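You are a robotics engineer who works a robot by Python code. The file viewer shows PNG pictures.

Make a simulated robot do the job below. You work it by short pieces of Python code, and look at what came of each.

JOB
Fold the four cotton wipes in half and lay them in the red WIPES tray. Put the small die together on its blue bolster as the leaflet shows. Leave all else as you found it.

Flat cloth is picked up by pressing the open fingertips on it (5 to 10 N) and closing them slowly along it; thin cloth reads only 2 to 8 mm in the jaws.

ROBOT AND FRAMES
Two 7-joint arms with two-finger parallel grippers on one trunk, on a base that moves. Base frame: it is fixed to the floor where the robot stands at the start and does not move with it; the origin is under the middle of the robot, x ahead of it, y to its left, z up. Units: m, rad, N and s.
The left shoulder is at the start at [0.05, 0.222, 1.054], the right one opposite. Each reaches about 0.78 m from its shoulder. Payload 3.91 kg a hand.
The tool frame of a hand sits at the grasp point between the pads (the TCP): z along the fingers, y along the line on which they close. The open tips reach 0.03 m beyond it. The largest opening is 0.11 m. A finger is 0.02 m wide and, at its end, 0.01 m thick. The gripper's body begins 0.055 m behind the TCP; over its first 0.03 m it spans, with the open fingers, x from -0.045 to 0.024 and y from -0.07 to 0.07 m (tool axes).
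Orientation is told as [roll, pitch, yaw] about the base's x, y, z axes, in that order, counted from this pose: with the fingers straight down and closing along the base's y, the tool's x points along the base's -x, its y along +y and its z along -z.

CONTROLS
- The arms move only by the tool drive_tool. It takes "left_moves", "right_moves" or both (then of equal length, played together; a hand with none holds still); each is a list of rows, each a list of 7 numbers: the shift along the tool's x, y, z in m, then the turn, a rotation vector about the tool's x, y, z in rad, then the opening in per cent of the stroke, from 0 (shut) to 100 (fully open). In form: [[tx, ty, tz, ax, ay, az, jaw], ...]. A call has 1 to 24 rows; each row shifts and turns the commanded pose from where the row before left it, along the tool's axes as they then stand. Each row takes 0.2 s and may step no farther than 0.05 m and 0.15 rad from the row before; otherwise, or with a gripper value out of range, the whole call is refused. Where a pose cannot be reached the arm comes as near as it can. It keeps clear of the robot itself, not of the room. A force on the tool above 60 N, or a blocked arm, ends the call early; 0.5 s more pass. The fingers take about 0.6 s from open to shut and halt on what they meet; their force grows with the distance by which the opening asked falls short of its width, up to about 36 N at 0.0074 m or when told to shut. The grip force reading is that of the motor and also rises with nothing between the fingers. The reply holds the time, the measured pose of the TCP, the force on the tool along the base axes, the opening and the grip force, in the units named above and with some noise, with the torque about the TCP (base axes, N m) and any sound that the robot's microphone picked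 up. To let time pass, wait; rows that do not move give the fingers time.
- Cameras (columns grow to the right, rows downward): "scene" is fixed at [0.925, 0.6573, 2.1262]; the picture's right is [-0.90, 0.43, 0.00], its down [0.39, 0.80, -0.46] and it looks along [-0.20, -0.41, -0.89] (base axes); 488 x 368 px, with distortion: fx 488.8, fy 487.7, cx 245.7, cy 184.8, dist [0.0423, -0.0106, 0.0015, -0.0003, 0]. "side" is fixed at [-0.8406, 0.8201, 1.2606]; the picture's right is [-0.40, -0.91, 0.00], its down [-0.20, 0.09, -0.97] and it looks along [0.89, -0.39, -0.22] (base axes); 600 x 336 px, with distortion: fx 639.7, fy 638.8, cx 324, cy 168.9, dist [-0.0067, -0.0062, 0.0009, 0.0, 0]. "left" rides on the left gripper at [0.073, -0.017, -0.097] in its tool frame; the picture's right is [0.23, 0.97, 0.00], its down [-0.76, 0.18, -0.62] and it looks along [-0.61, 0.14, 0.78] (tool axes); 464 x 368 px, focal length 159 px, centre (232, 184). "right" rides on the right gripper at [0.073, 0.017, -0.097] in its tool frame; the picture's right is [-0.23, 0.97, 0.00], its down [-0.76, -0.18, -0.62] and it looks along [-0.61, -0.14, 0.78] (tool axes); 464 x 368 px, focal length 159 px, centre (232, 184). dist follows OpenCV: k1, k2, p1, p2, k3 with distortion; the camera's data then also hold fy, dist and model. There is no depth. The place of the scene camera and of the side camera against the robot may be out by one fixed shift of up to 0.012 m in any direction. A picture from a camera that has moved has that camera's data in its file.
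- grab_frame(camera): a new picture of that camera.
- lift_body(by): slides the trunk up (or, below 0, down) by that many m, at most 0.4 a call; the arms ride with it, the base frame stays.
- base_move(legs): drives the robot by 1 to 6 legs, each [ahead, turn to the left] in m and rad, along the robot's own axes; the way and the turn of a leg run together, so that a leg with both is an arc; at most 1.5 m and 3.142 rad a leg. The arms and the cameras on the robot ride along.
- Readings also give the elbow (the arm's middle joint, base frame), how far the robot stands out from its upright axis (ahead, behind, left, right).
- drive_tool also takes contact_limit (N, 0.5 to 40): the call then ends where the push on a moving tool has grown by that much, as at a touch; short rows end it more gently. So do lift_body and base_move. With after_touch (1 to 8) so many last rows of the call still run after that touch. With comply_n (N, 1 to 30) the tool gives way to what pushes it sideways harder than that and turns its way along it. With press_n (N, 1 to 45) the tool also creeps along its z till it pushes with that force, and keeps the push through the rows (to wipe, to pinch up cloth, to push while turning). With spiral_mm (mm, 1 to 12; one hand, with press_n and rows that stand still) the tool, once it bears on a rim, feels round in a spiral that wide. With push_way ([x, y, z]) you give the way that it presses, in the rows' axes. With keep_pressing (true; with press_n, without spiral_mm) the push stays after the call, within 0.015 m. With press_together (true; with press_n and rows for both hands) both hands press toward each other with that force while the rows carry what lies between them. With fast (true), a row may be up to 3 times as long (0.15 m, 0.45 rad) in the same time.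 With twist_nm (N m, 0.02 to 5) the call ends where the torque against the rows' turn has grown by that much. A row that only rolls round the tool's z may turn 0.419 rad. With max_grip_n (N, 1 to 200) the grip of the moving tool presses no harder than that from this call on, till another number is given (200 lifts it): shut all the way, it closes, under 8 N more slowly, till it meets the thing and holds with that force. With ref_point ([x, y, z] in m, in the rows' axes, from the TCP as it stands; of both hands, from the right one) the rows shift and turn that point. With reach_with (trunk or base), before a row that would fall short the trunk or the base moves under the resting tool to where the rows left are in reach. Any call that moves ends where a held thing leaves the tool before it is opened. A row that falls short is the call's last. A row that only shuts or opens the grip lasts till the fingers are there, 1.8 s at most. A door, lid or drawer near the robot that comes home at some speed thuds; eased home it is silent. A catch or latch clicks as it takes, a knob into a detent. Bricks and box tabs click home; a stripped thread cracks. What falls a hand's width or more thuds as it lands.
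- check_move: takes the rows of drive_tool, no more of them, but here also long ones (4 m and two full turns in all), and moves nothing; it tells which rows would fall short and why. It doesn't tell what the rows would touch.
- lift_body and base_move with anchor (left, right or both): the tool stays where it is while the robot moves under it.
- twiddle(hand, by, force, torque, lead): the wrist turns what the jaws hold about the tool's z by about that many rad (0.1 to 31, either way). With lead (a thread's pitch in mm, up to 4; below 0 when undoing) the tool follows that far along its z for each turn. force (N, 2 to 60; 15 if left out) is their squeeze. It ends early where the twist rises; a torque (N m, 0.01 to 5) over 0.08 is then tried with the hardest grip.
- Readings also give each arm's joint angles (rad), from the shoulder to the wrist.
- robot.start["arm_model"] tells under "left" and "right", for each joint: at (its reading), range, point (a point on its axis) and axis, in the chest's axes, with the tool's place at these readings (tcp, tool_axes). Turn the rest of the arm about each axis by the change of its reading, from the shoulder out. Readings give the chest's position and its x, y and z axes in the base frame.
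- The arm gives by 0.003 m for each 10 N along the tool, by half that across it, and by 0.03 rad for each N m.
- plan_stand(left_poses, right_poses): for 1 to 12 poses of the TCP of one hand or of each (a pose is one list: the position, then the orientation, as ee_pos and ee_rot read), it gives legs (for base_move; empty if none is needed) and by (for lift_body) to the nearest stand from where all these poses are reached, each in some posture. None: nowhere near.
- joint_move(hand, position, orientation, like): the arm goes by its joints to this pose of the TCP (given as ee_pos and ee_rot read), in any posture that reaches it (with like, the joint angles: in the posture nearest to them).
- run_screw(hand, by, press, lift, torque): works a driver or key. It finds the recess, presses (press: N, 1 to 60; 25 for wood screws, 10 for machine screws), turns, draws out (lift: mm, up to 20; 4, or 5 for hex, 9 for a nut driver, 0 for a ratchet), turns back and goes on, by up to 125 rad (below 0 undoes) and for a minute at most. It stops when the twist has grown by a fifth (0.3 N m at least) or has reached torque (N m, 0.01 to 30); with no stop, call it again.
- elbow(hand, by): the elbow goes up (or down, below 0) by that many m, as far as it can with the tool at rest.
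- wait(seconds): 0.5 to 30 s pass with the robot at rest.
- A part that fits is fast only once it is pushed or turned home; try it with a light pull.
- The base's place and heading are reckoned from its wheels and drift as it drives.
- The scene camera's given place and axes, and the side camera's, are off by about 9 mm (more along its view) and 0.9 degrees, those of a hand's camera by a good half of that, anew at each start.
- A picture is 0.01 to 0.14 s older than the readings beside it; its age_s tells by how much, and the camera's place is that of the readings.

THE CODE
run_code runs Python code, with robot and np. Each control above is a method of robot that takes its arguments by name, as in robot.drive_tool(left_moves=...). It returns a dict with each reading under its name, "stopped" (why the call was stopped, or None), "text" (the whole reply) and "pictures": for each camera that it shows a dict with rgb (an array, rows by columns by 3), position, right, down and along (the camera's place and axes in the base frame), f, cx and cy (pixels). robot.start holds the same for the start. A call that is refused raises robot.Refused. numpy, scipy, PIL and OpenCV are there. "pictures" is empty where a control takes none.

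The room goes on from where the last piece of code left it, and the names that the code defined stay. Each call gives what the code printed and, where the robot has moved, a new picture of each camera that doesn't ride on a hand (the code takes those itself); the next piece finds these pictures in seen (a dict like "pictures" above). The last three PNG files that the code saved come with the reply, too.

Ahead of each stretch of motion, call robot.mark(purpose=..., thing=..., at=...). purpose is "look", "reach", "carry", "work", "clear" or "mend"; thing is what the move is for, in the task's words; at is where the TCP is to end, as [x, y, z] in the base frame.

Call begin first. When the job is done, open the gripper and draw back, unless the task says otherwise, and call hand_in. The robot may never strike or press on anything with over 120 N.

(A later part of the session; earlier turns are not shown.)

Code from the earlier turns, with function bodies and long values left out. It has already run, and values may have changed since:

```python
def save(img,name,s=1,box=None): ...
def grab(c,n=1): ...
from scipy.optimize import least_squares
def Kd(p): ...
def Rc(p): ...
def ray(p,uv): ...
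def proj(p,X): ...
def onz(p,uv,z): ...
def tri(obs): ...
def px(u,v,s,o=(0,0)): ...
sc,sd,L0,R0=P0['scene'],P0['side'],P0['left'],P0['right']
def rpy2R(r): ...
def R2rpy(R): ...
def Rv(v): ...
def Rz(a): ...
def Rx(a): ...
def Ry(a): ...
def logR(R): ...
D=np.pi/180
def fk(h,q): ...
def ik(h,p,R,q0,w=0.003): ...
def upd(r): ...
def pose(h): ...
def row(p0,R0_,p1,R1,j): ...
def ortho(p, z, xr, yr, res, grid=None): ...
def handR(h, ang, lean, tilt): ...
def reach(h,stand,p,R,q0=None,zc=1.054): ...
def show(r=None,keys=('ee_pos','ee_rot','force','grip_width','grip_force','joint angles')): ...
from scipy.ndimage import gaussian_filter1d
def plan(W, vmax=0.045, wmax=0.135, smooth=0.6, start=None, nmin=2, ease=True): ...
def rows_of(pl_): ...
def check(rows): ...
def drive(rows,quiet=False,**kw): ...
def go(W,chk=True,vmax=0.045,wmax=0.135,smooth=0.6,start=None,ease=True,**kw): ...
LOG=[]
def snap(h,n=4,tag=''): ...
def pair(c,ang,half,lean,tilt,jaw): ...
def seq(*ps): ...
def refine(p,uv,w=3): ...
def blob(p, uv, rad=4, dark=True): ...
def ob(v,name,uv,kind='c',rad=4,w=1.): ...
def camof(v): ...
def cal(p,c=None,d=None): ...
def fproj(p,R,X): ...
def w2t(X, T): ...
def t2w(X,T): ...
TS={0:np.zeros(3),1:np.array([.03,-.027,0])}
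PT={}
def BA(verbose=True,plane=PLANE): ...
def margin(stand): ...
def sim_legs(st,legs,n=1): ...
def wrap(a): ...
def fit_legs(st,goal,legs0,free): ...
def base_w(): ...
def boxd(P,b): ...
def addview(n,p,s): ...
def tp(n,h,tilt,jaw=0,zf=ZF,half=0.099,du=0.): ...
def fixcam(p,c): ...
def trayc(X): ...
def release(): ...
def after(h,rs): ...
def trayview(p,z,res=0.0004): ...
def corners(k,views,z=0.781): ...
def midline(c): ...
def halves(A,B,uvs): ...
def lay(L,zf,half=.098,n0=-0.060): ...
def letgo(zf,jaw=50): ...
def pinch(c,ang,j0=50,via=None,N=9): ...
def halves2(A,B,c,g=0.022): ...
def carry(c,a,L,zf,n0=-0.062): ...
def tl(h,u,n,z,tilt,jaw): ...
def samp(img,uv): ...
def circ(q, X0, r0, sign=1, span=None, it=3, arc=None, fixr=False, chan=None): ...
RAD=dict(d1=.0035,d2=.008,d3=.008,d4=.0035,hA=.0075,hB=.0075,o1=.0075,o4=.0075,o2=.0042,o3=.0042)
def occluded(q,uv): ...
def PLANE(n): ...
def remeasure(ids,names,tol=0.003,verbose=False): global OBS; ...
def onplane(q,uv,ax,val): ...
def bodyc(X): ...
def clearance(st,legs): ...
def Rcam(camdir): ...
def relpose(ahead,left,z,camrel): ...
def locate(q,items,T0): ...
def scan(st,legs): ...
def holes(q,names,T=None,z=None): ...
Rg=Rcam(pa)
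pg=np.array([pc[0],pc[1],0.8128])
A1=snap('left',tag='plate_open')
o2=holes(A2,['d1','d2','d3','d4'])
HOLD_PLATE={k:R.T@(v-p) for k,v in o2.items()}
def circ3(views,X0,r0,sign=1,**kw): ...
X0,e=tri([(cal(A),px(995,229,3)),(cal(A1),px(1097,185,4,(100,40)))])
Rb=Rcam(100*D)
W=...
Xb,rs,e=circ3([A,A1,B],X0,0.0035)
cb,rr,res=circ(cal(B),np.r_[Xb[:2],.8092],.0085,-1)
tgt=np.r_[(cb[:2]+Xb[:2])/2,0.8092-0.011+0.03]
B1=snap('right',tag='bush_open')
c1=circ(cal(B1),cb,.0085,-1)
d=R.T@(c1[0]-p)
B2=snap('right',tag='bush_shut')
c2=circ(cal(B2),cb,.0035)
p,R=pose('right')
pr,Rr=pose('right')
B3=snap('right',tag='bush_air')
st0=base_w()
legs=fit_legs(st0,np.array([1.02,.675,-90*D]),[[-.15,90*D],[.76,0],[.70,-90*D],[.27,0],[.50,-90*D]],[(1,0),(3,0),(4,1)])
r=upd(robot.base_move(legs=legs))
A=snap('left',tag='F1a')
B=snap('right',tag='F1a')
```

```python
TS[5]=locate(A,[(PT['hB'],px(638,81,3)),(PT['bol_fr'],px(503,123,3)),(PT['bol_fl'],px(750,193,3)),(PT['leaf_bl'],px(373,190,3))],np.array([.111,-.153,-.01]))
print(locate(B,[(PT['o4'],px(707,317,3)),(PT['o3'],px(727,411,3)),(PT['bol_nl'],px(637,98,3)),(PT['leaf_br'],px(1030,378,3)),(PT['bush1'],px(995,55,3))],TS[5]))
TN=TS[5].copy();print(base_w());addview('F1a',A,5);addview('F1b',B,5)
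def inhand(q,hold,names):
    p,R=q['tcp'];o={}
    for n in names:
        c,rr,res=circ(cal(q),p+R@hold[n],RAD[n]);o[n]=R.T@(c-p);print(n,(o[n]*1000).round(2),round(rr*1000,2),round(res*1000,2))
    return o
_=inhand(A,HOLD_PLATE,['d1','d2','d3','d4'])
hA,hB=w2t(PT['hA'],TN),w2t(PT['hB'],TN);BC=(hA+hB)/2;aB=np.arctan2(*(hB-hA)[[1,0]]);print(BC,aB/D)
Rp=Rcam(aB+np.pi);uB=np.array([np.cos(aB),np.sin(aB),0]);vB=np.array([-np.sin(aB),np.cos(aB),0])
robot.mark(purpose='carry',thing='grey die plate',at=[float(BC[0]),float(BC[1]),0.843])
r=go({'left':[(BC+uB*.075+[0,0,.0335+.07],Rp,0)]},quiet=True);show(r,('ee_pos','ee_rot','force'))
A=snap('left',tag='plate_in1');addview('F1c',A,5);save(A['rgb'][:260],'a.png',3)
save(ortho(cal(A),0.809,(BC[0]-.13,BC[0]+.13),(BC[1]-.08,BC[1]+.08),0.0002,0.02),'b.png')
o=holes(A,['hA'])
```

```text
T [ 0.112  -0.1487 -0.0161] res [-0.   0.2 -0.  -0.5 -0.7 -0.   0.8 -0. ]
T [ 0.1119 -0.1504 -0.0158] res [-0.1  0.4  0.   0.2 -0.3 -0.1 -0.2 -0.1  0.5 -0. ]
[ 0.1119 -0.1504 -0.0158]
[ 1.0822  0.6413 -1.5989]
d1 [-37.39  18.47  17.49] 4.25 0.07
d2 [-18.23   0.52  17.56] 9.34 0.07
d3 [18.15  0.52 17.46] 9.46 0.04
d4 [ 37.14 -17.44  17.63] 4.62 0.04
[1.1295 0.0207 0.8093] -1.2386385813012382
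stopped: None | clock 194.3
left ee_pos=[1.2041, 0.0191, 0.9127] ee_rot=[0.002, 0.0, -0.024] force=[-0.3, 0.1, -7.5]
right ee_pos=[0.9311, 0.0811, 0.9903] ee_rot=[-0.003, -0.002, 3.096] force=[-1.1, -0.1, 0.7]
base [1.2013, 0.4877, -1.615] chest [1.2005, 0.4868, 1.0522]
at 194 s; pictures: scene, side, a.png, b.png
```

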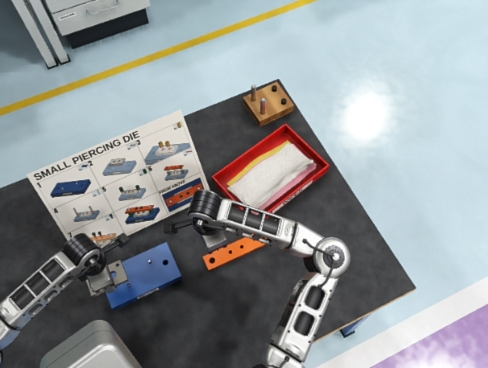

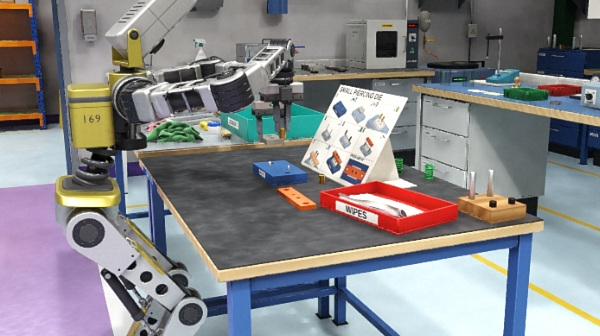

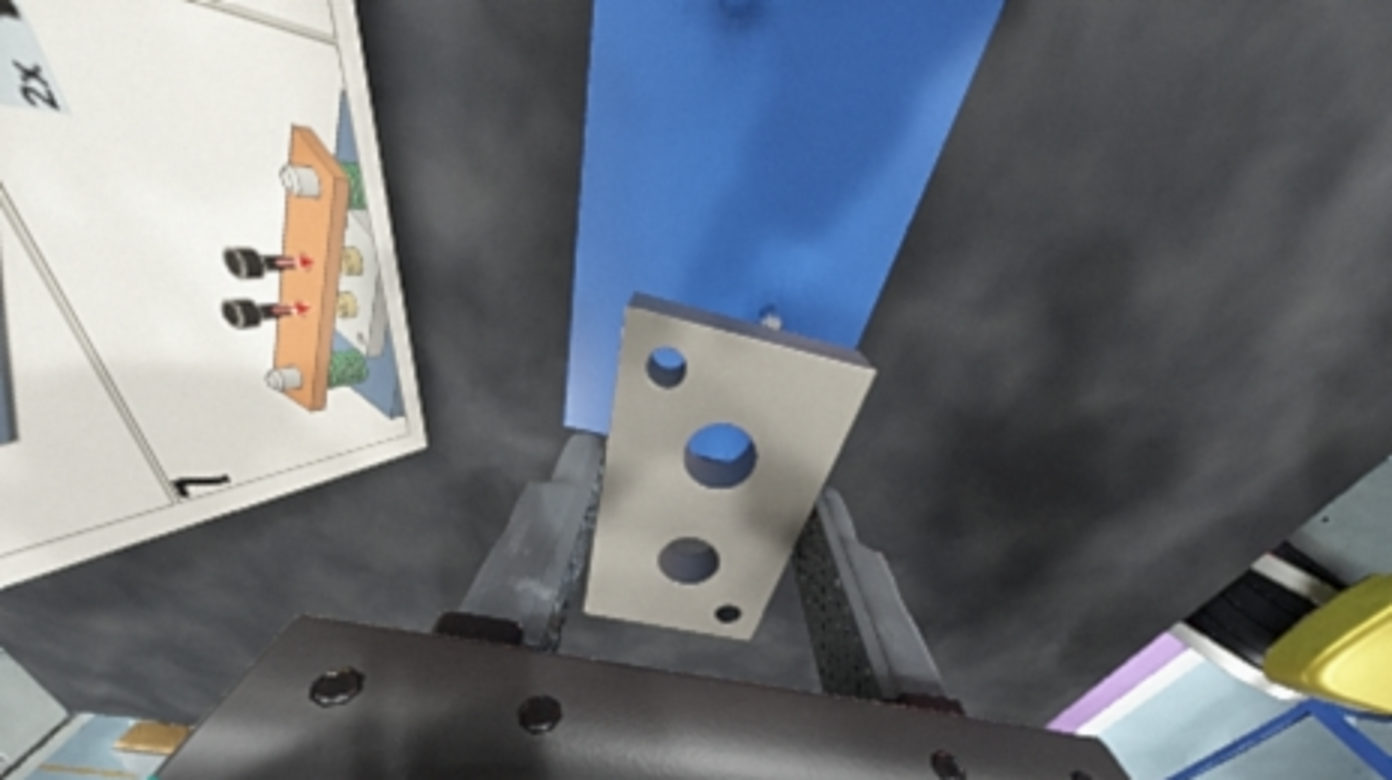

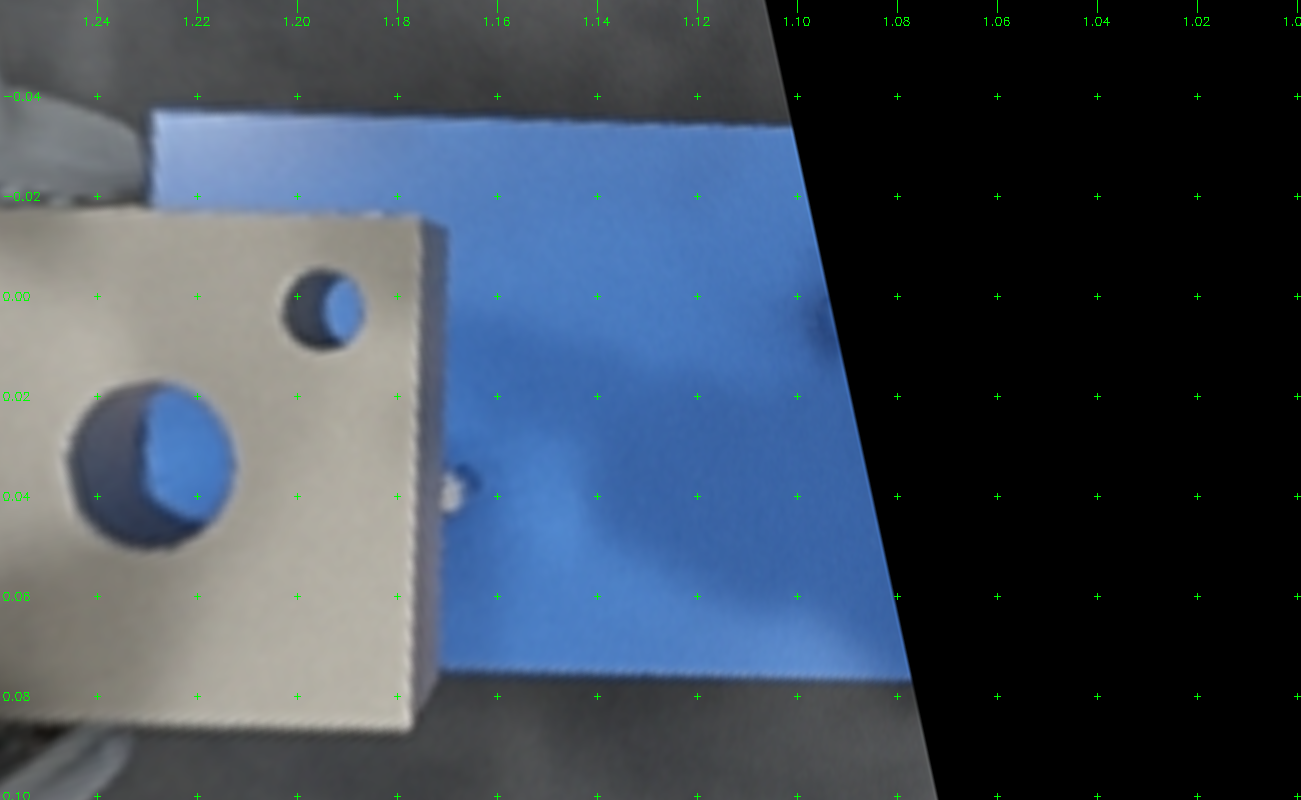

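```python
def edge(q,P0_,P1_,nrm,sign,span=0.004,chan=(0,0,1),n=30):
    # points of an edge near the segment P0-P1 (on its plane); sign=+1: brighter along nrm
    g=(q['rgb']@np.array(chan,float)).astype(np.float32);R=Rc(q);t=np.linspace(0,1,n)[:,None];C=P0_+(P1_-P0_)*t
    off=np.zeros(n)
    for it in range(2):
        ds=np.linspace(-span,span,61);P=(C+off[:,None]*nrm)[:,None]+ds[None,:,None]*nrm
        I=samp(g,fproj(q,R,P.reshape(-1,3)).reshape(n,-1,2));G=sign*gaussian_filter1d(I,2,axis=1,order=1,mode='nearest')
        j=G.argmax(1);W=np.maximum(G-0.5*G.max(1)[:,None],0)*(np.abs(np.arange(61)[None]-j[:,None])<14)
        e=off+(W*ds).sum(1)/np.maximum(W.sum(1),1e-9)
        s=least_squares(lambda v:v[0]+v[1]*t[:,0]-e,[np.median(e),0],loss='cauchy',f_scale=.0002,x_scale=.001);off=s.x[0]+s.x[1]*t[:,0]
    return off[0],off[-1],float(np.median(np.abs(s.fun)))
def bolfit(q,u0,u1):
    q=cal(q);a=edge(q,BC+uB*u0+vB*.055,BC+uB*u1+vB*.055,vB,-1);b=edge(q,BC+uB*u0-vB*.055,BC+uB*u1-vB*.055,vB,1)
    m0=(a[0]+b[0])/2;m1=(a[1]+b[1])/2;sl=(m1-m0)/(u1-u0)
    print('edges',np.round(np.array(a)*1000,2),np.round(np.array(b)*1000,2),'-> dv at centre %.2f mm, angle %.2f deg'%((m0-sl*u0)*1000,sl/D))
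    return m0-sl*u0,sl
dv,sl=bolfit(A,-.02,.035)
print('end',np.array(edge(cal(A),BC+uB*.1-vB*.052,BC+uB*.1-vB*.04,uB,-1))*1000)
def camw(q,T):
    q=cal(q);q['position']=t2w(q['position'],T);R=Rz(-T[2])@Rc(q);q['right'],q['down'],q['along']=R.T;return q
for ul,ur,us in [((231,141),(1658-928,316),(448,785)),((313,302),(1625-928,244),(386,854))]:
    X,e=tri([(camw(LOG[10],TS[2]),px(*ul,2.5)),(camw(LOG[9],TS[1]),px(*ur,2)),(cal(sc,'scene'),px(*us,3))]);print('dowel',X-(PT['hA']+PT['hB'])/2,e)
BC=BC+vB*dv;aB+=sl*.7;Rp=Rcam(aB+np.pi);uB=np.array([np.cos(aB),np.sin(aB),0]);vB=np.array([-np.sin(aB),np.cos(aB),0])
r=go({'left':[(BC+uB*.015+[0,0,.0335+.04],Rp,0),(BC+[0,0,.0335+.022],Rp,0)]},vmax=.03,quiet=True);show(r,('ee_pos','ee_rot','force'))
A=snap('left',8,tag='plate_in2');addview('F1d',A,5);save(A['rgb'][:260],'a.png',3)
o=holes(A,['hA']);print(o['hA']+uB*.075-BC);dv,sl=bolfit(A,-.09,-.01)
print('end',np.array(edge(cal(A),BC-uB*.1-vB*.04,BC-uB*.1+vB*.01,uB,1))*1000)
hp=inhand(A,HOLD_PLATE,['d1','d2','d3','d4'])
```

```text
edges [-0.07 -0.19  0.05] [-0.28 -0.58  0.09] -> dv at centre -0.25 mm, angle -0.22 deg
end [0.4363 0.2025 0.1125]
dowel [-0.0367 -0.0179  0.0117] [array([-0.8,  0.5]), array([-1.3,  0.3]), array([ 0. , -0.3])]
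dowel [0.037  0.0184 0.0111] [array([-1.8, -0.3]), array([-1.7,  0.4]), array([-0.1,  0.1])]
stopped: None | clock 195.6
left ee_pos=[1.1298, 0.0201, 0.8653] ee_rot=[0.002, 0.0, -0.023] force=[-0.5, 0.9, -5.8]
right ee_pos=[0.931, 0.0811, 0.9903] ee_rot=[-0.003, -0.002, 3.098] force=[-1.1, -0.2, 0.6]
base [1.2013, 0.4877, -1.615] chest [1.2003, 0.4867, 1.0522]
hA [1.0544 0.0222 0.8091] [ 0.2 -0.2] 8.11 0.05
[-0.0001 -0.0001 -0.0001]
edges [-0.09 -0.06  0.04] [-0.3  -0.38  0.05] -> dv at centre -0.22 mm, angle -0.02 deg
end [ 0.1427 -0.0084  0.0873]
d1 [-37.5   18.44  17.5 ] 4.23 0.07
d2 [-18.29   0.41  17.56] 9.3 0.06
d3 [17.89  0.57 17.46] 9.35 0.08
d4 [ 36.96 -17.54  17.63] 4.52 0.04
at 196 s; pictures: scene, side, a.png
```

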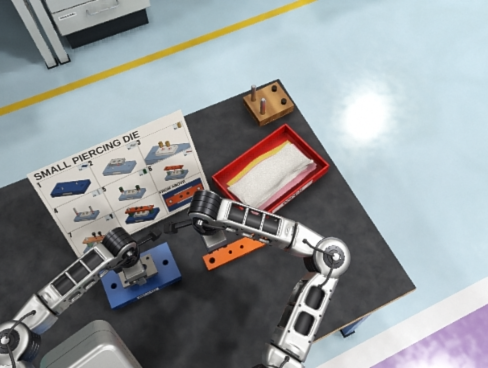

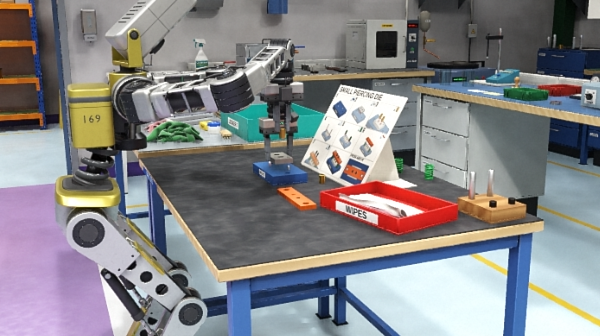

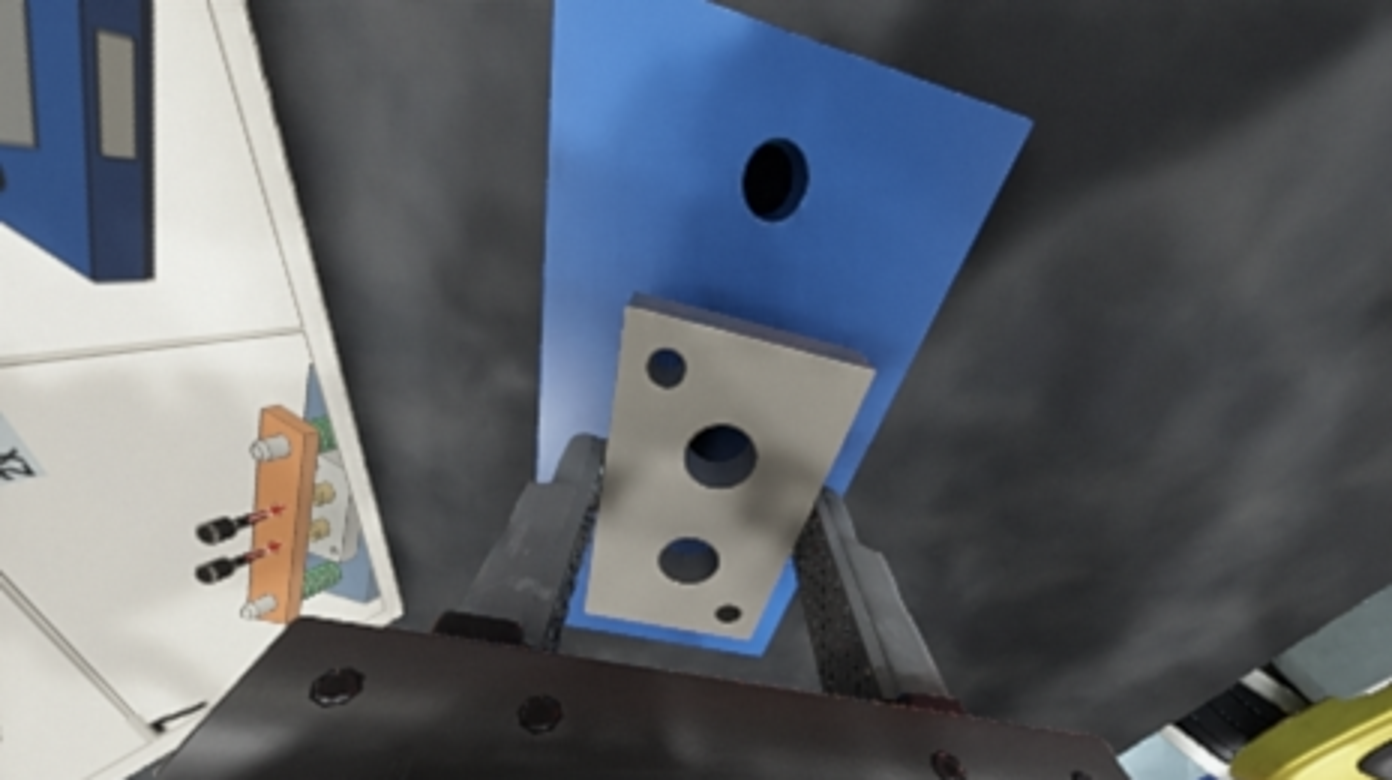

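```python
BC=BC+vB*dv-uB*.0001
off=np.mean([hp[k] for k in hp],0);off[2]=0
T_=BC-Rp@off
r=go({'left':[(T_+[0,0,.0335+.016],Rp,0)]},vmax=.01,quiet=True);show(r,('ee_pos','ee_rot','force'))
p,R=pose('left');print('plate centre error mm',((p+R@(off+[0,0,.03])-BC)[:2]*1000).round(2))
r=drive({'left':[[0,0,.004,0,0,0,0]]*5},contact_limit=8,quiet=True);show(r,('ee_pos','ee_rot','force','wrist_torque'))
A=snap('left',tag='plate_in3');save(A['rgb'][:260],'a.png',3);hp2=inhand(A,HOLD_PLATE,['d1','d2','d3','d4'])
```

```text
stopped: None | clock 196.4
left ee_pos=[1.1293, 0.0196, 0.8586] ee_rot=[0.002, 0.0, -0.023] force=[-0.5, 1.6, -7.0]
right ee_pos=[0.931, 0.0811, 0.9903] ee_rot=[-0.003, -0.002, 3.096] force=[-1.1, -0.1, 0.6]
base [1.2013, 0.4877, -1.615] chest [1.2004, 0.4867, 1.0522]
plate centre error mm [ 0.21 -0.13]
  STOPPED: stopped in row 5 (left hand): the force on the tool changed by as much as was asked; the commanded pose now lies on the row's line, as far along as the tool got
stopped: stopped in row 5 (left hand): the force on the tool changed by as much as was asked; the commanded pose now lies on the row's line, as far along as the tool got | clock 198.3
left ee_pos=[1.1288, 0.0195, 0.8428] ee_rot=[0.0, 0.0, -0.024] force=[0.7, 0.7, -6.5] wrist_torque=[-0.22, -0.16, -0.08]
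right ee_pos=[0.931, 0.0812, 0.9903] ee_rot=[-0.003, -0.002, 3.096] force=[-1.1, 0.1, 0.8] wrist_torque=[0.01, -0.18, -0.14]
base [1.2013, 0.4877, -1.615] chest [1.2004, 0.4868, 1.0521]
d1 [-37.28  18.54  17.49] 4.43 0.05
d2 [-18.59   0.63  17.56] 9.18 0.09
d3 [17.81  0.7  17.46] 9.31 0.06
d4 [ 36.8  -17.45  17.63] 4.39 0.05
at 198 s; pictures: scene, side, a.png
```

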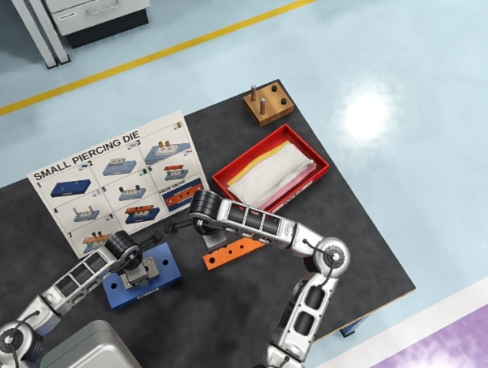

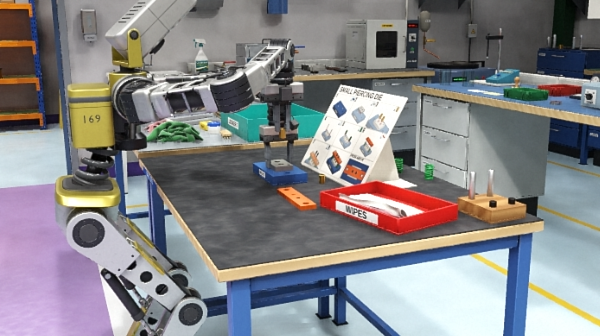

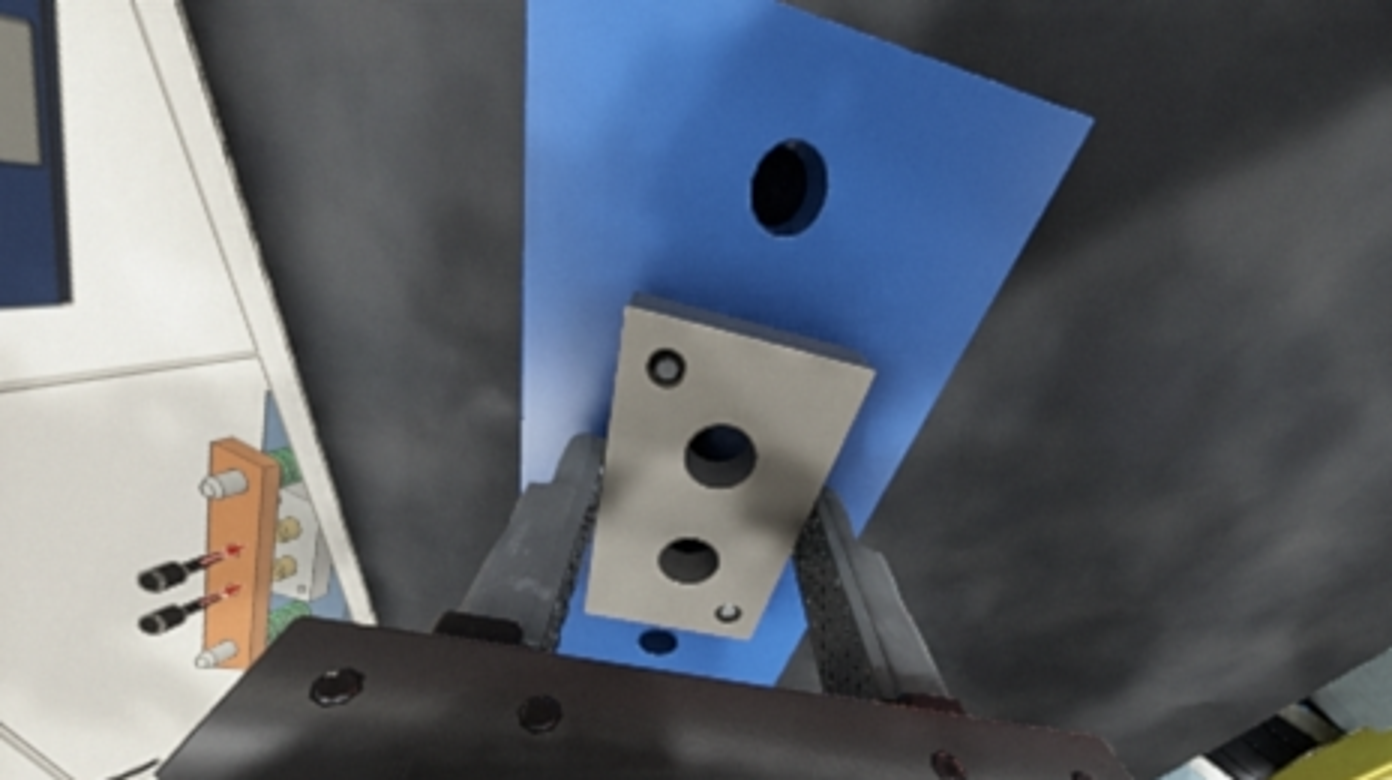

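```python
robot.mark(purpose='work',thing='grey die plate',at=[float(BC[0]),float(BC[1]),0.843])
r=drive({'left':[[0,0,0,0,0,0,0.]]*5},press_n=20);show(r,('ee_pos','ee_rot','force','wrist_torque'))
robot.mark(purpose='clear',thing='grey die plate',at=[float(BC[0])+.03,float(BC[1]),0.89])
r=drive({'left':[[0,0,-0.003,0,0,0,0.],[0,0,0,0,0,0,66.],[0,0,-0.012,0,0,0,66.],[-.004,0,-0.025,0,0,0,66.]]},quiet=True);show(r,('ee_pos','ee_rot','force','grip_width'))
A=snap('left',8,tag='plate_done');save(A['rgb'][:260],'a.png',3)
ZP=0.8093+0.0161
DH={}
for n,u_,v_ in [('d1',.037,.018),('d2',.018,0),('d3',-.018,0),('d4',-.037,-.018)]:
    X=BC+uB*u_+vB*v_;X[2]=ZP;c,rr,res=circ(cal(A),X,RAD[n]+.0004);DH[n]=c;print(n,c,((c-X)*1000).round(2),round(rr*1000,2),round(res*1000,2))
o=holes(A,['hA']);print(o['hA']+uB*.075-BC)
```

```text
note: {'left_mean force': [0.69, -0.09, 10.19], 'right_mean force': [-1.05, 0.02, 0.8], "left joints allow a turn about the tool's z of": [2.618, -3.316], 'stops so far': 1}
stopped: None | clock 199.4
left ee_pos=[1.1289, 0.0199, 0.8428] ee_rot=[-0.002, 0.002, -0.023] force=[-0.9, -1.4, 13.9] wrist_torque=[0.17, -0.88, 0.06]
right ee_pos=[0.9312, 0.0822, 0.9905] ee_rot=[-0.002, -0.002, 3.096] force=[-1.0, 0.0, 0.8] wrist_torque=[-0.02, -0.23, -0.13]
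base [1.2013, 0.4877, -1.615] chest [1.2006, 0.4878, 1.0523]
stopped: None | clock 201.5
left ee_pos=[1.1328, 0.0196, 0.8723] ee_rot=[-0.007, -0.002, -0.023] force=[-1.2, 1.0, -2.5] grip_width=0.0728
right ee_pos=[0.9311, 0.0814, 0.9906] ee_rot=[-0.002, -0.002, 3.096] force=[-0.7, 0.0, 0.7] grip_width=0.0161
base [1.2013, 0.4877, -1.615] chest [1.2004, 0.4871, 1.0522]
d1 [1.1664 0.0371 0.8254] [-0.39 -0.25  0.  ] 4.44 0.05
d2 [1.1471 0.0197 0.8254] [-0.2  -0.08  0.  ] 9.16 0.08
d3 [1.111  0.0207 0.8254] [-0.37  0.02  0.  ] 9.27 0.06
d4 [1.0915 0.0031 0.8254] [-0.44 -0.08  0.  ] 4.26 0.06
hA [1.0544 0.022  0.8091] [ 0.1 -0.3] 8.08 0.06
[ 0.     -0.0001 -0.0001]
at 202 s; pictures: scene, side, a.png
```

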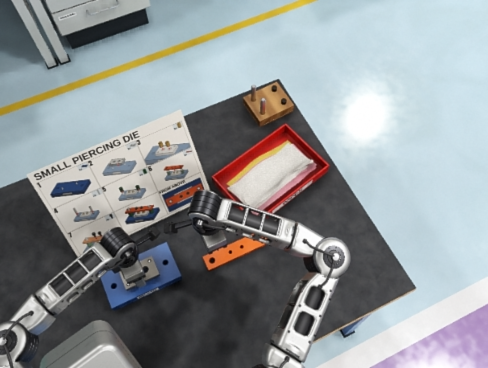

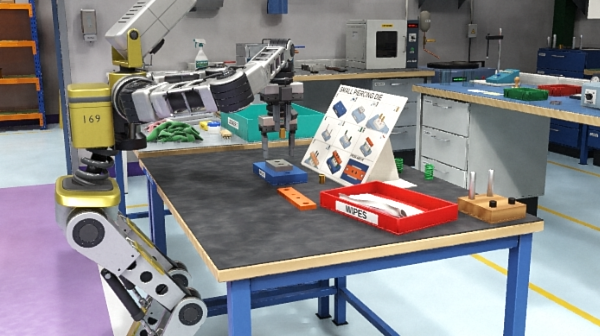

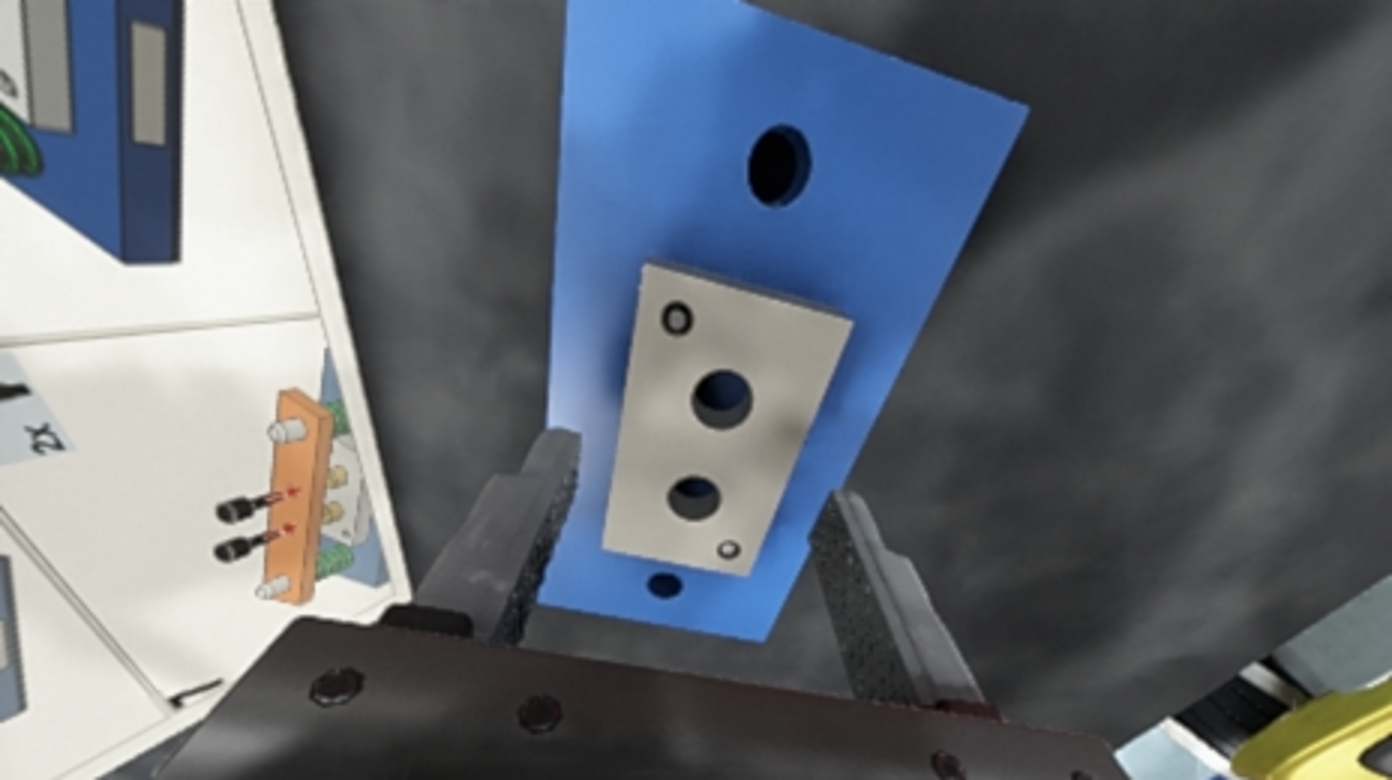

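```python
RbF=Rcam(aB)
robot.mark(purpose='carry',thing='brass bush',at=[float(DH['d3'][0]),float(DH['d3'][1]),0.858])
pl,Rl=pose('left');pr,Rr=pose('right')
BL=0.049   # bush bottom below the TCP
W={'left':[(pl+[.09,.02,.06],Rl,50),(pl+[.17,.06,.10],Rl,32),(pl+[.20,.08,.11],Rl,32)],
   'right':[(pr+[.02,-.005,-.005],Rr,0),(DH['d3']+[-.04,.01,BL+.075],RbF,0),(DH['d3']+[0,0,BL+.042],RbF,0)]}
r=go(W,quiet=True);show(r,('ee_pos','ee_rot','force'))
B=snap('right',8,tag='bush_in1');save(B['rgb'][60:240,120:340],'a.png',6)
def plateholes(q,names=('d1','d2','d3')):
    o={}
    for n in names:
        c,rr,res=circ(cal(q),DH[n],RAD[n]+.0002);o[n]=c;print(n,c,((c-DH[n])*1000).round(2),round(rr*1000,2),round(res*1000,2))
    return o
o=plateholes(B);_=holes(B,['hB'])
def bushhand(q,z=0.0192):
    p,R=q['tcp'];a=circ(cal(q),p+R@[0.0005,0,z],.0033);b=circ(cal(q),p+R@[0.0005,0,z],.0083,-1,span=.002)
    print('bush in hand: bore',(R.T@(a[0]-p)*1000).round(2),round(a[1]*1000,2),'rim',(R.T@(b[0]-p)*1000).round(2),round(b[1]*1000,2))
    return R.T@((a[0]+b[0])/2-p)
for q in(B2,B3,B): bh=bushhand(q)
```

```text
stopped: None | clock 203.6
left ee_pos=[1.3335, 0.0996, 0.9829] ee_rot=[-0.003, 0.0, -0.023] force=[-0.3, 0.9, -1.5]
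right ee_pos=[1.1115, 0.0208, 0.9171] ee_rot=[-0.002, 0.002, 3.119] force=[-2.0, -1.0, -0.1]
base [1.2013, 0.4877, -1.615] chest [1.2004, 0.487, 1.0528]
d1 [1.1662 0.036  0.8254] [-0.13 -1.09  0.  ] 4.46 0.05
d2 [1.1466 0.0188 0.8254] [-0.53 -0.95  0.  ] 8.94 0.06
d3 [1.1107 0.0195 0.8254] [-0.24 -1.22  0.  ] 8.85 0.05
hB [1.2042 0.0173 0.8094] [-0.4 -1.8] 7.73 0.05
bush in hand: bore [ 1.13 -0.31 19.2 ] 2.96 rim [ 0.26 -0.54 19.2 ] 7.69
bush in hand: bore [ 1.21 -0.24 19.2 ] 3.37 rim [ 1.71  0.   19.2 ] 7.19
bush in hand: bore [ 0.87  0.28 19.2 ] 3.56 rim [-2.17  0.07 19.19] 8.5
at 204 s; pictures: scene, side, a.png
```

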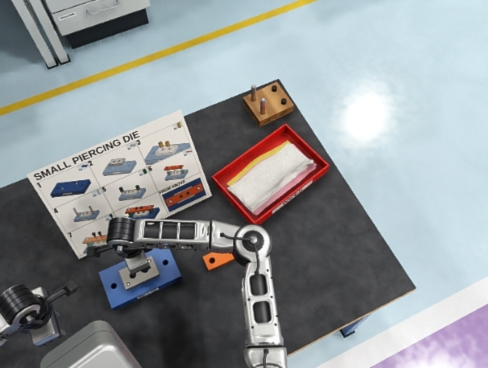

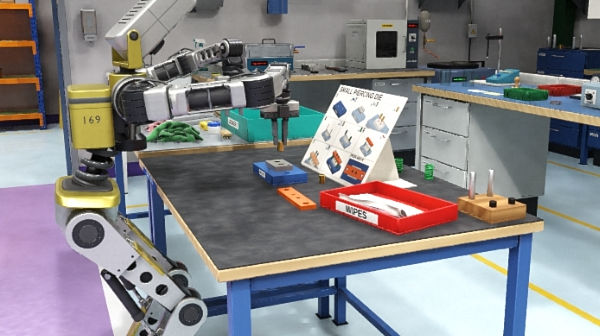

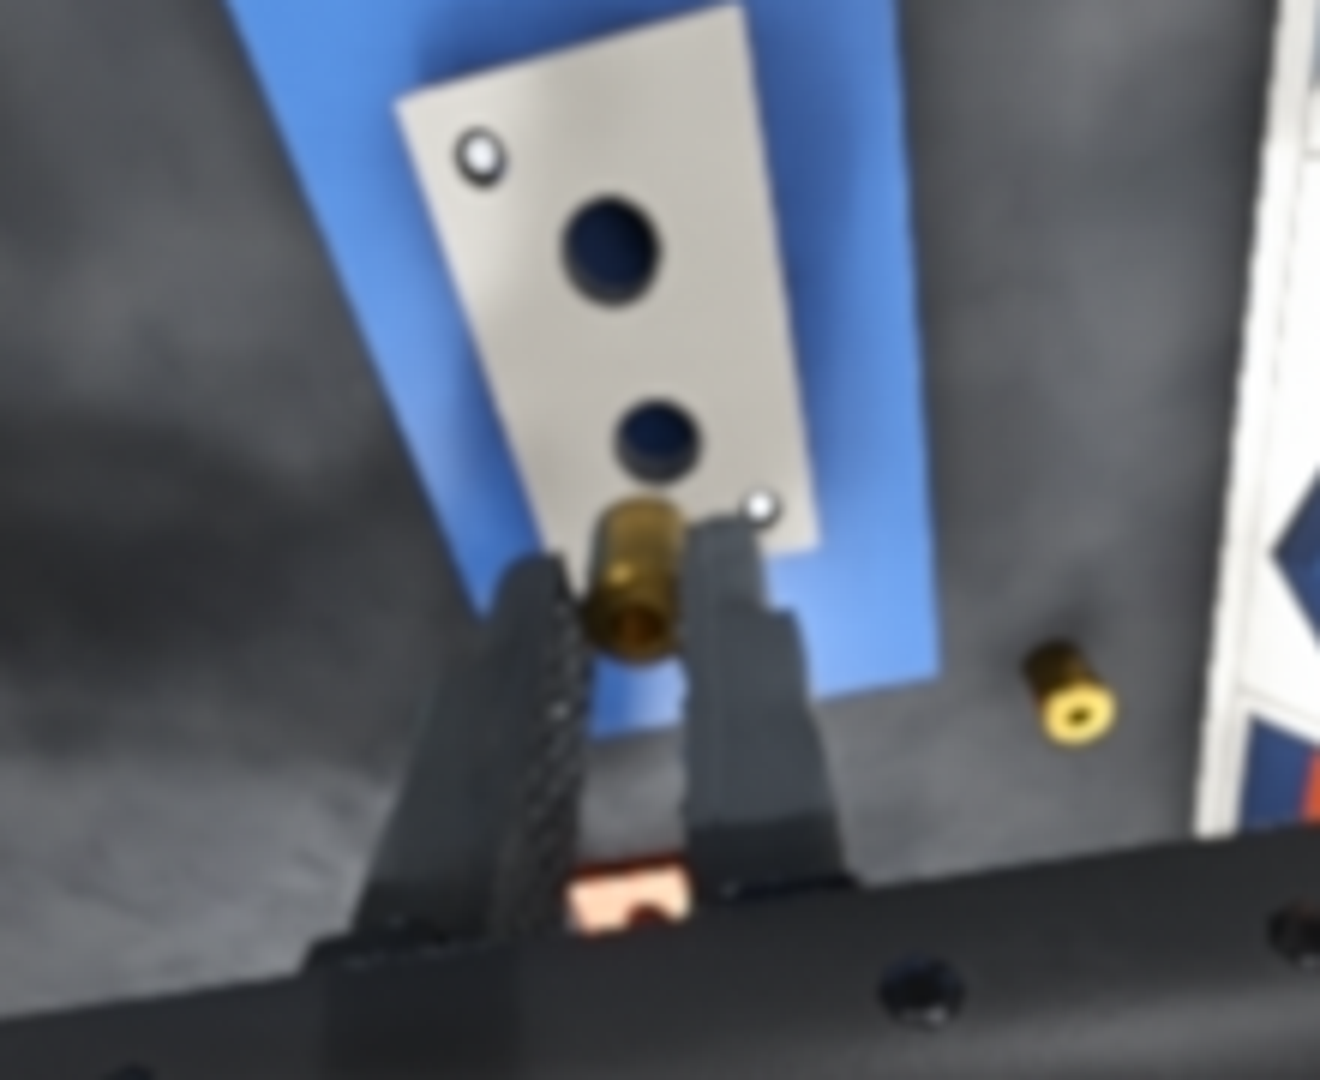

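```python
def footfit(q,z,r0,sign=1,chan=(0,0,1),guess=(0.0005,0),fixr=True,half=80*D,span=.0025):
    p,R=q['tcp'];X=p+R@[guess[0],guess[1],z];d=cal(q)['position']-X;a=np.arctan2(d[1],d[0])
    c,rr,res=circ(cal(q),X,r0,sign,span=span,arc=(a-half,a+half),fixr=fixr,chan=chan);t=R.T@(c-p)
    print('foot in hand',(t*1000).round(2),round(rr*1000,2),round(res*1000,2));return t,c
footfit(B,BL,.008);footfit(B,BL,.008,fixr=False)
tg=o['d3']-RbF@[0.0005,0,0]
r=go({'right':[(tg+[0,0,BL+.004],RbF,0)]},vmax=.018,quiet=True);show(r,('ee_pos','ee_rot','force'))
B=snap('right',8,tag='bush_in2');save(B['rgb'][60:240,120:340],'a.png',6)
o=plateholes(B,('d1','d2'));t,c=footfit(B,BL,.008)
hole=o['d2']+DH['d3']-DH['d2'];print('foot - hole',((c-hole)*1000).round(2))
```

```text
foot in hand [-1.02 -0.51 49.  ] 8.0 0.22
foot in hand [-1.99 -0.33 49.  ] 8.86 0.15
stopped: None | clock 204.5
left ee_pos=[1.3333, 0.0996, 0.9822] ee_rot=[-0.002, -0.002, -0.024] force=[0.0, 0.9, -1.5]
right ee_pos=[1.1099, 0.0191, 0.8776] ee_rot=[-0.002, 0.0, 3.121] force=[-0.1, 0.2, 1.4]
base [1.2013, 0.4877, -1.615] chest [1.2005, 0.4871, 1.0528]
d1 [1.1661 0.0358 0.8254] [-0.26 -1.25  0.  ] 4.3 0.05
d2 [1.1466 0.0186 0.8254] [-0.57 -1.11  0.  ] 9.07 0.05
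foot in hand [ 2.83  0.58 49.  ] 8.0 0.18
foot - hole [ 2.3  -1.05  3.2 ]
at 205 s; pictures: scene, side, a.png
```

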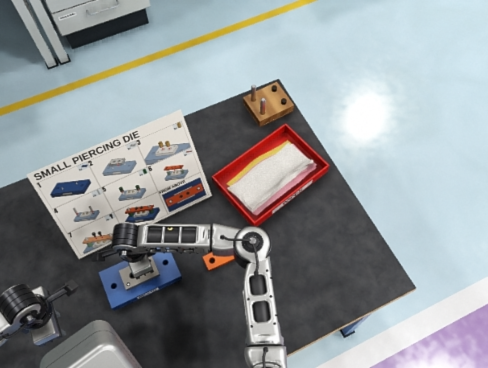

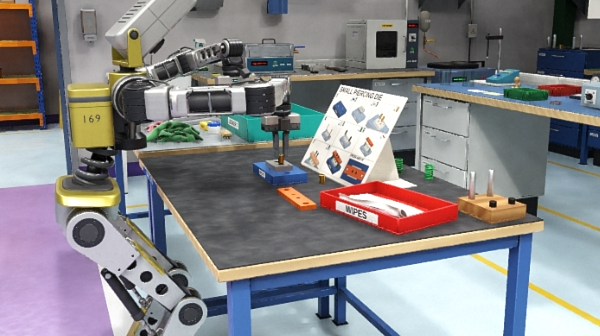

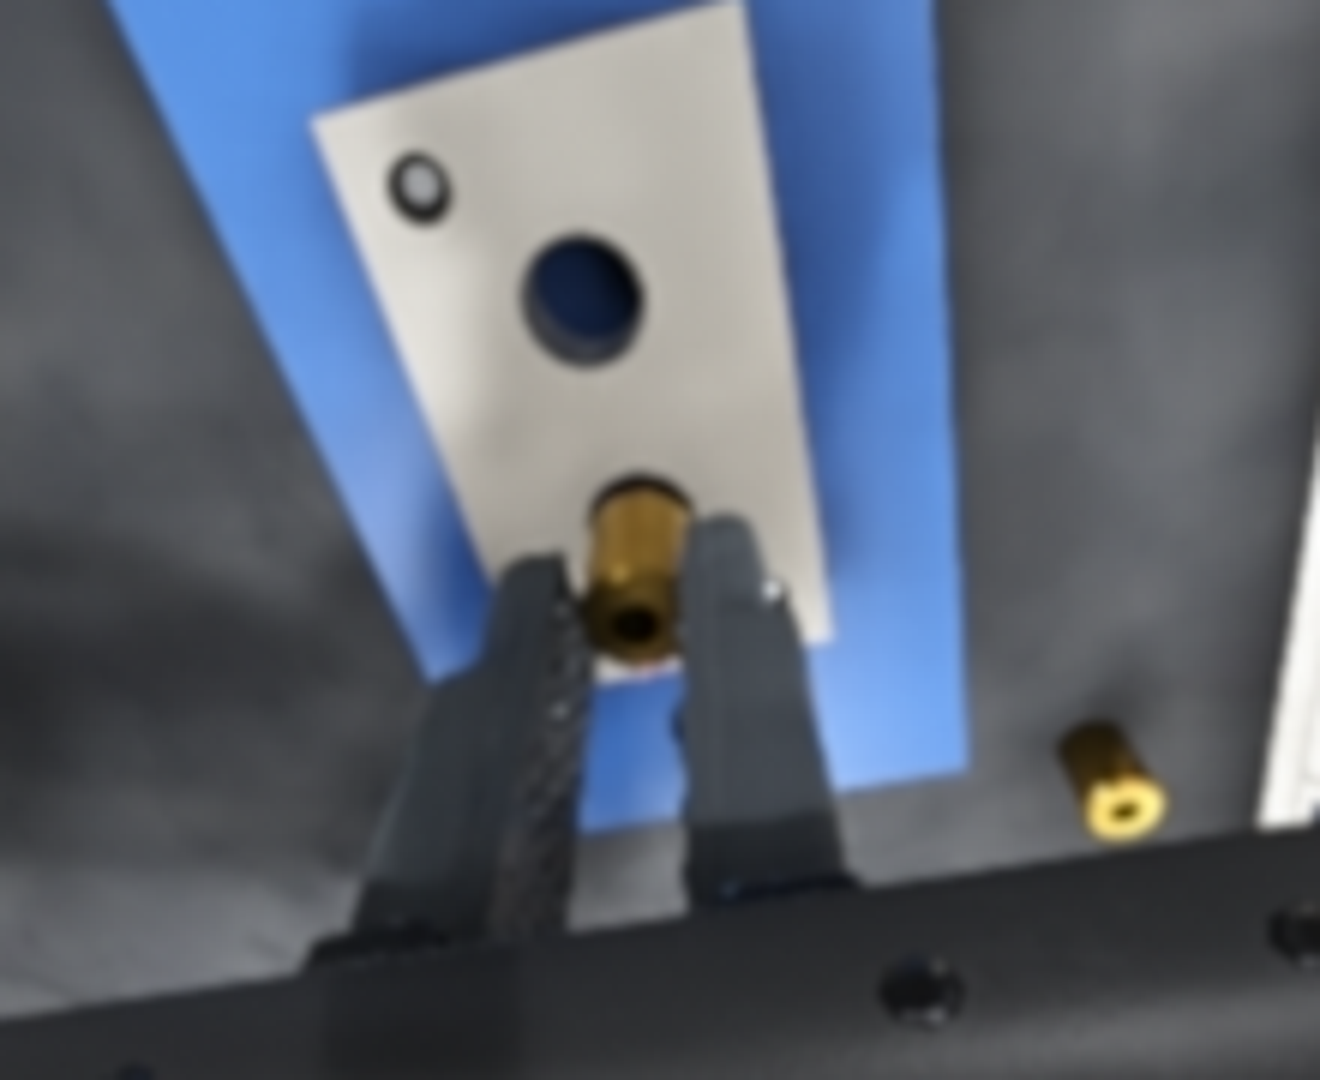

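```python
robot.mark(purpose='work',thing='brass bush',at=[float(hole[0]),float(hole[1]),0.858])
p,R=pose('right');d=R.T@np.r_[(hole+[0.0002,-.0002,0]-p)[:2],0]
r=drive({'right':[[float(d[0]),float(d[1]),.001,0,0,0,0]]+[[0,0,.004,0,0,0,0]]*5},contact_limit=8);show(r,('ee_pos','ee_rot','force','wrist_torque'))
B=snap('right',4,tag='bush_in3');save(B['rgb'][60:240,120:340],'a.png',6)
```

```text
note: {"right joints allow a turn about the tool's z of": [3.491, -2.443], 'stops so far': 1}
stopped: None | clock 206.0
left ee_pos=[1.3332, 0.0998, 0.9823] ee_rot=[-0.002, -0.002, -0.024] force=[0.0, 0.9, -1.4] wrist_torque=[-0.26, -0.16, -0.37]
right ee_pos=[1.1107, 0.0192, 0.8583] ee_rot=[-0.002, 0.0, 3.121] force=[-1.7, 0.2, 4.9] wrist_torque=[0.08, -0.03, 0.08]
base [1.2013, 0.4877, -1.615] chest [1.2005, 0.4873, 1.0529]
at 206 s; pictures: scene, side, a.png
```

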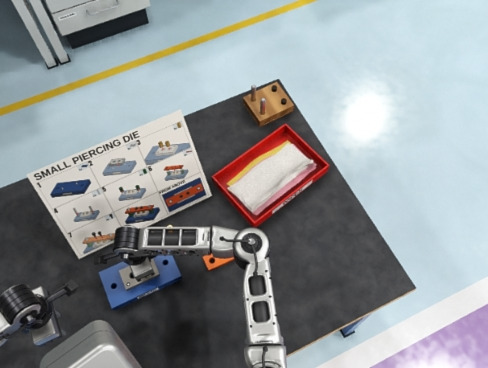

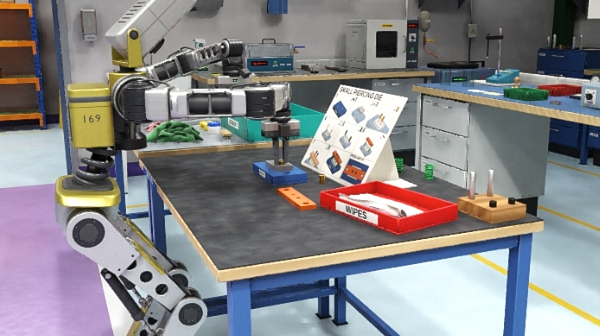

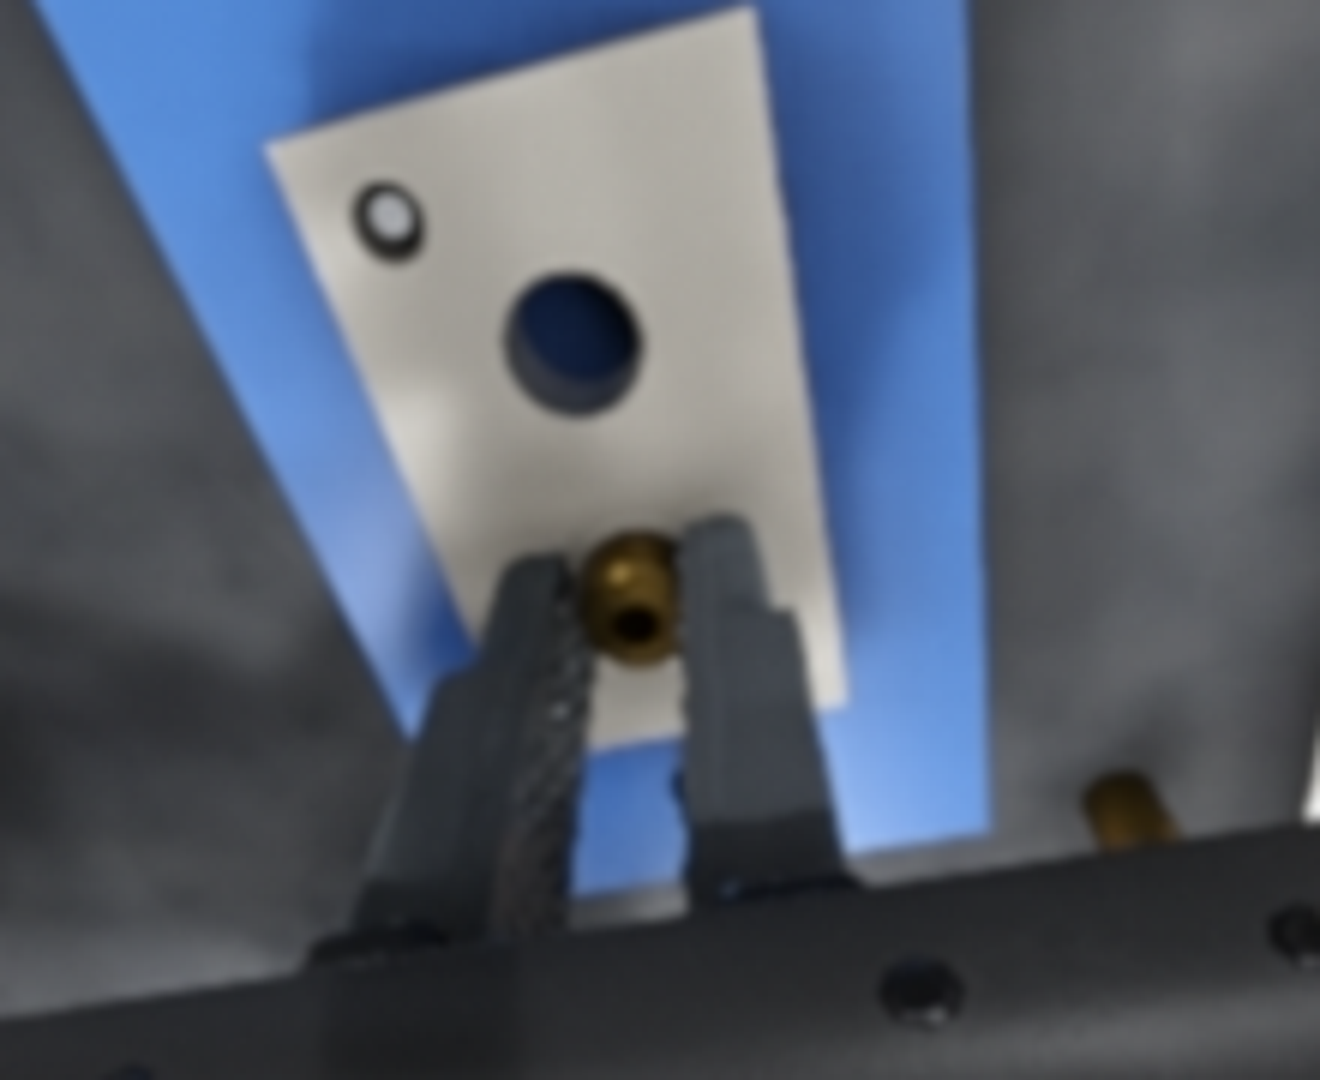

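```python
r=drive({'right':[[0,0,0,0,0,0,0.]]*6},press_n=25);show(r,('ee_pos','force','grip_width'));print({k:v for k,v in r.items() if 'sound' in k or 'hear' in k})
r=drive({'right':[[0,0,-.004,0,0,0,0.],[0,0,-.004,0,0,0,0.],[0,0,-.002,0,0,0,0.],[0,0,0,0,0,0,0.],[0,0,0,0,0,0,0.]]});show(r,('ee_pos','force','grip_width'))
B=snap('right',4,tag='bush_pull');save(B['rgb'][60:240,120:340],'a.png',6)
```

```text
note: {'left_mean force': [-0.72, 0.92, -1.58], 'right_mean force': [-3.36, 2.03, 19.71], "right joints allow a turn about the tool's z of": [3.491, -2.443], 'stops so far': 1}
stopped: None | clock 207.5
left ee_pos=[1.3334, 0.1007, 0.9825] force=[-0.8, 0.9, -1.6] grip_width=0.036
right ee_pos=[1.1112, 0.0194, 0.8558] force=[-2.3, 1.1, 22.4] grip_width=0.0164
base [1.2013, 0.4877, -1.615] chest [1.2006, 0.4884, 1.0528]
{}
  note: {'left_mean force': [-0.72, 1.68, -1.12], 'right_mean force': [-0.35, -1.0, 4.09], "right joints allow a turn about the tool's z of": [3.316, -2.443], 'stops so far': 1}
stopped: None | clock 208.6
left ee_pos=[1.3333, 0.0997, 0.9825] force=[-0.7, 1.7, -1.1] grip_width=0.036
right ee_pos=[1.1108, 0.0195, 0.856] force=[-0.9, -0.7, 3.9] grip_width=0.0164
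base [1.2013, 0.4877, -1.615] chest [1.2006, 0.4872, 1.0527]
at 209 s; pictures: scene, side, a.png
```

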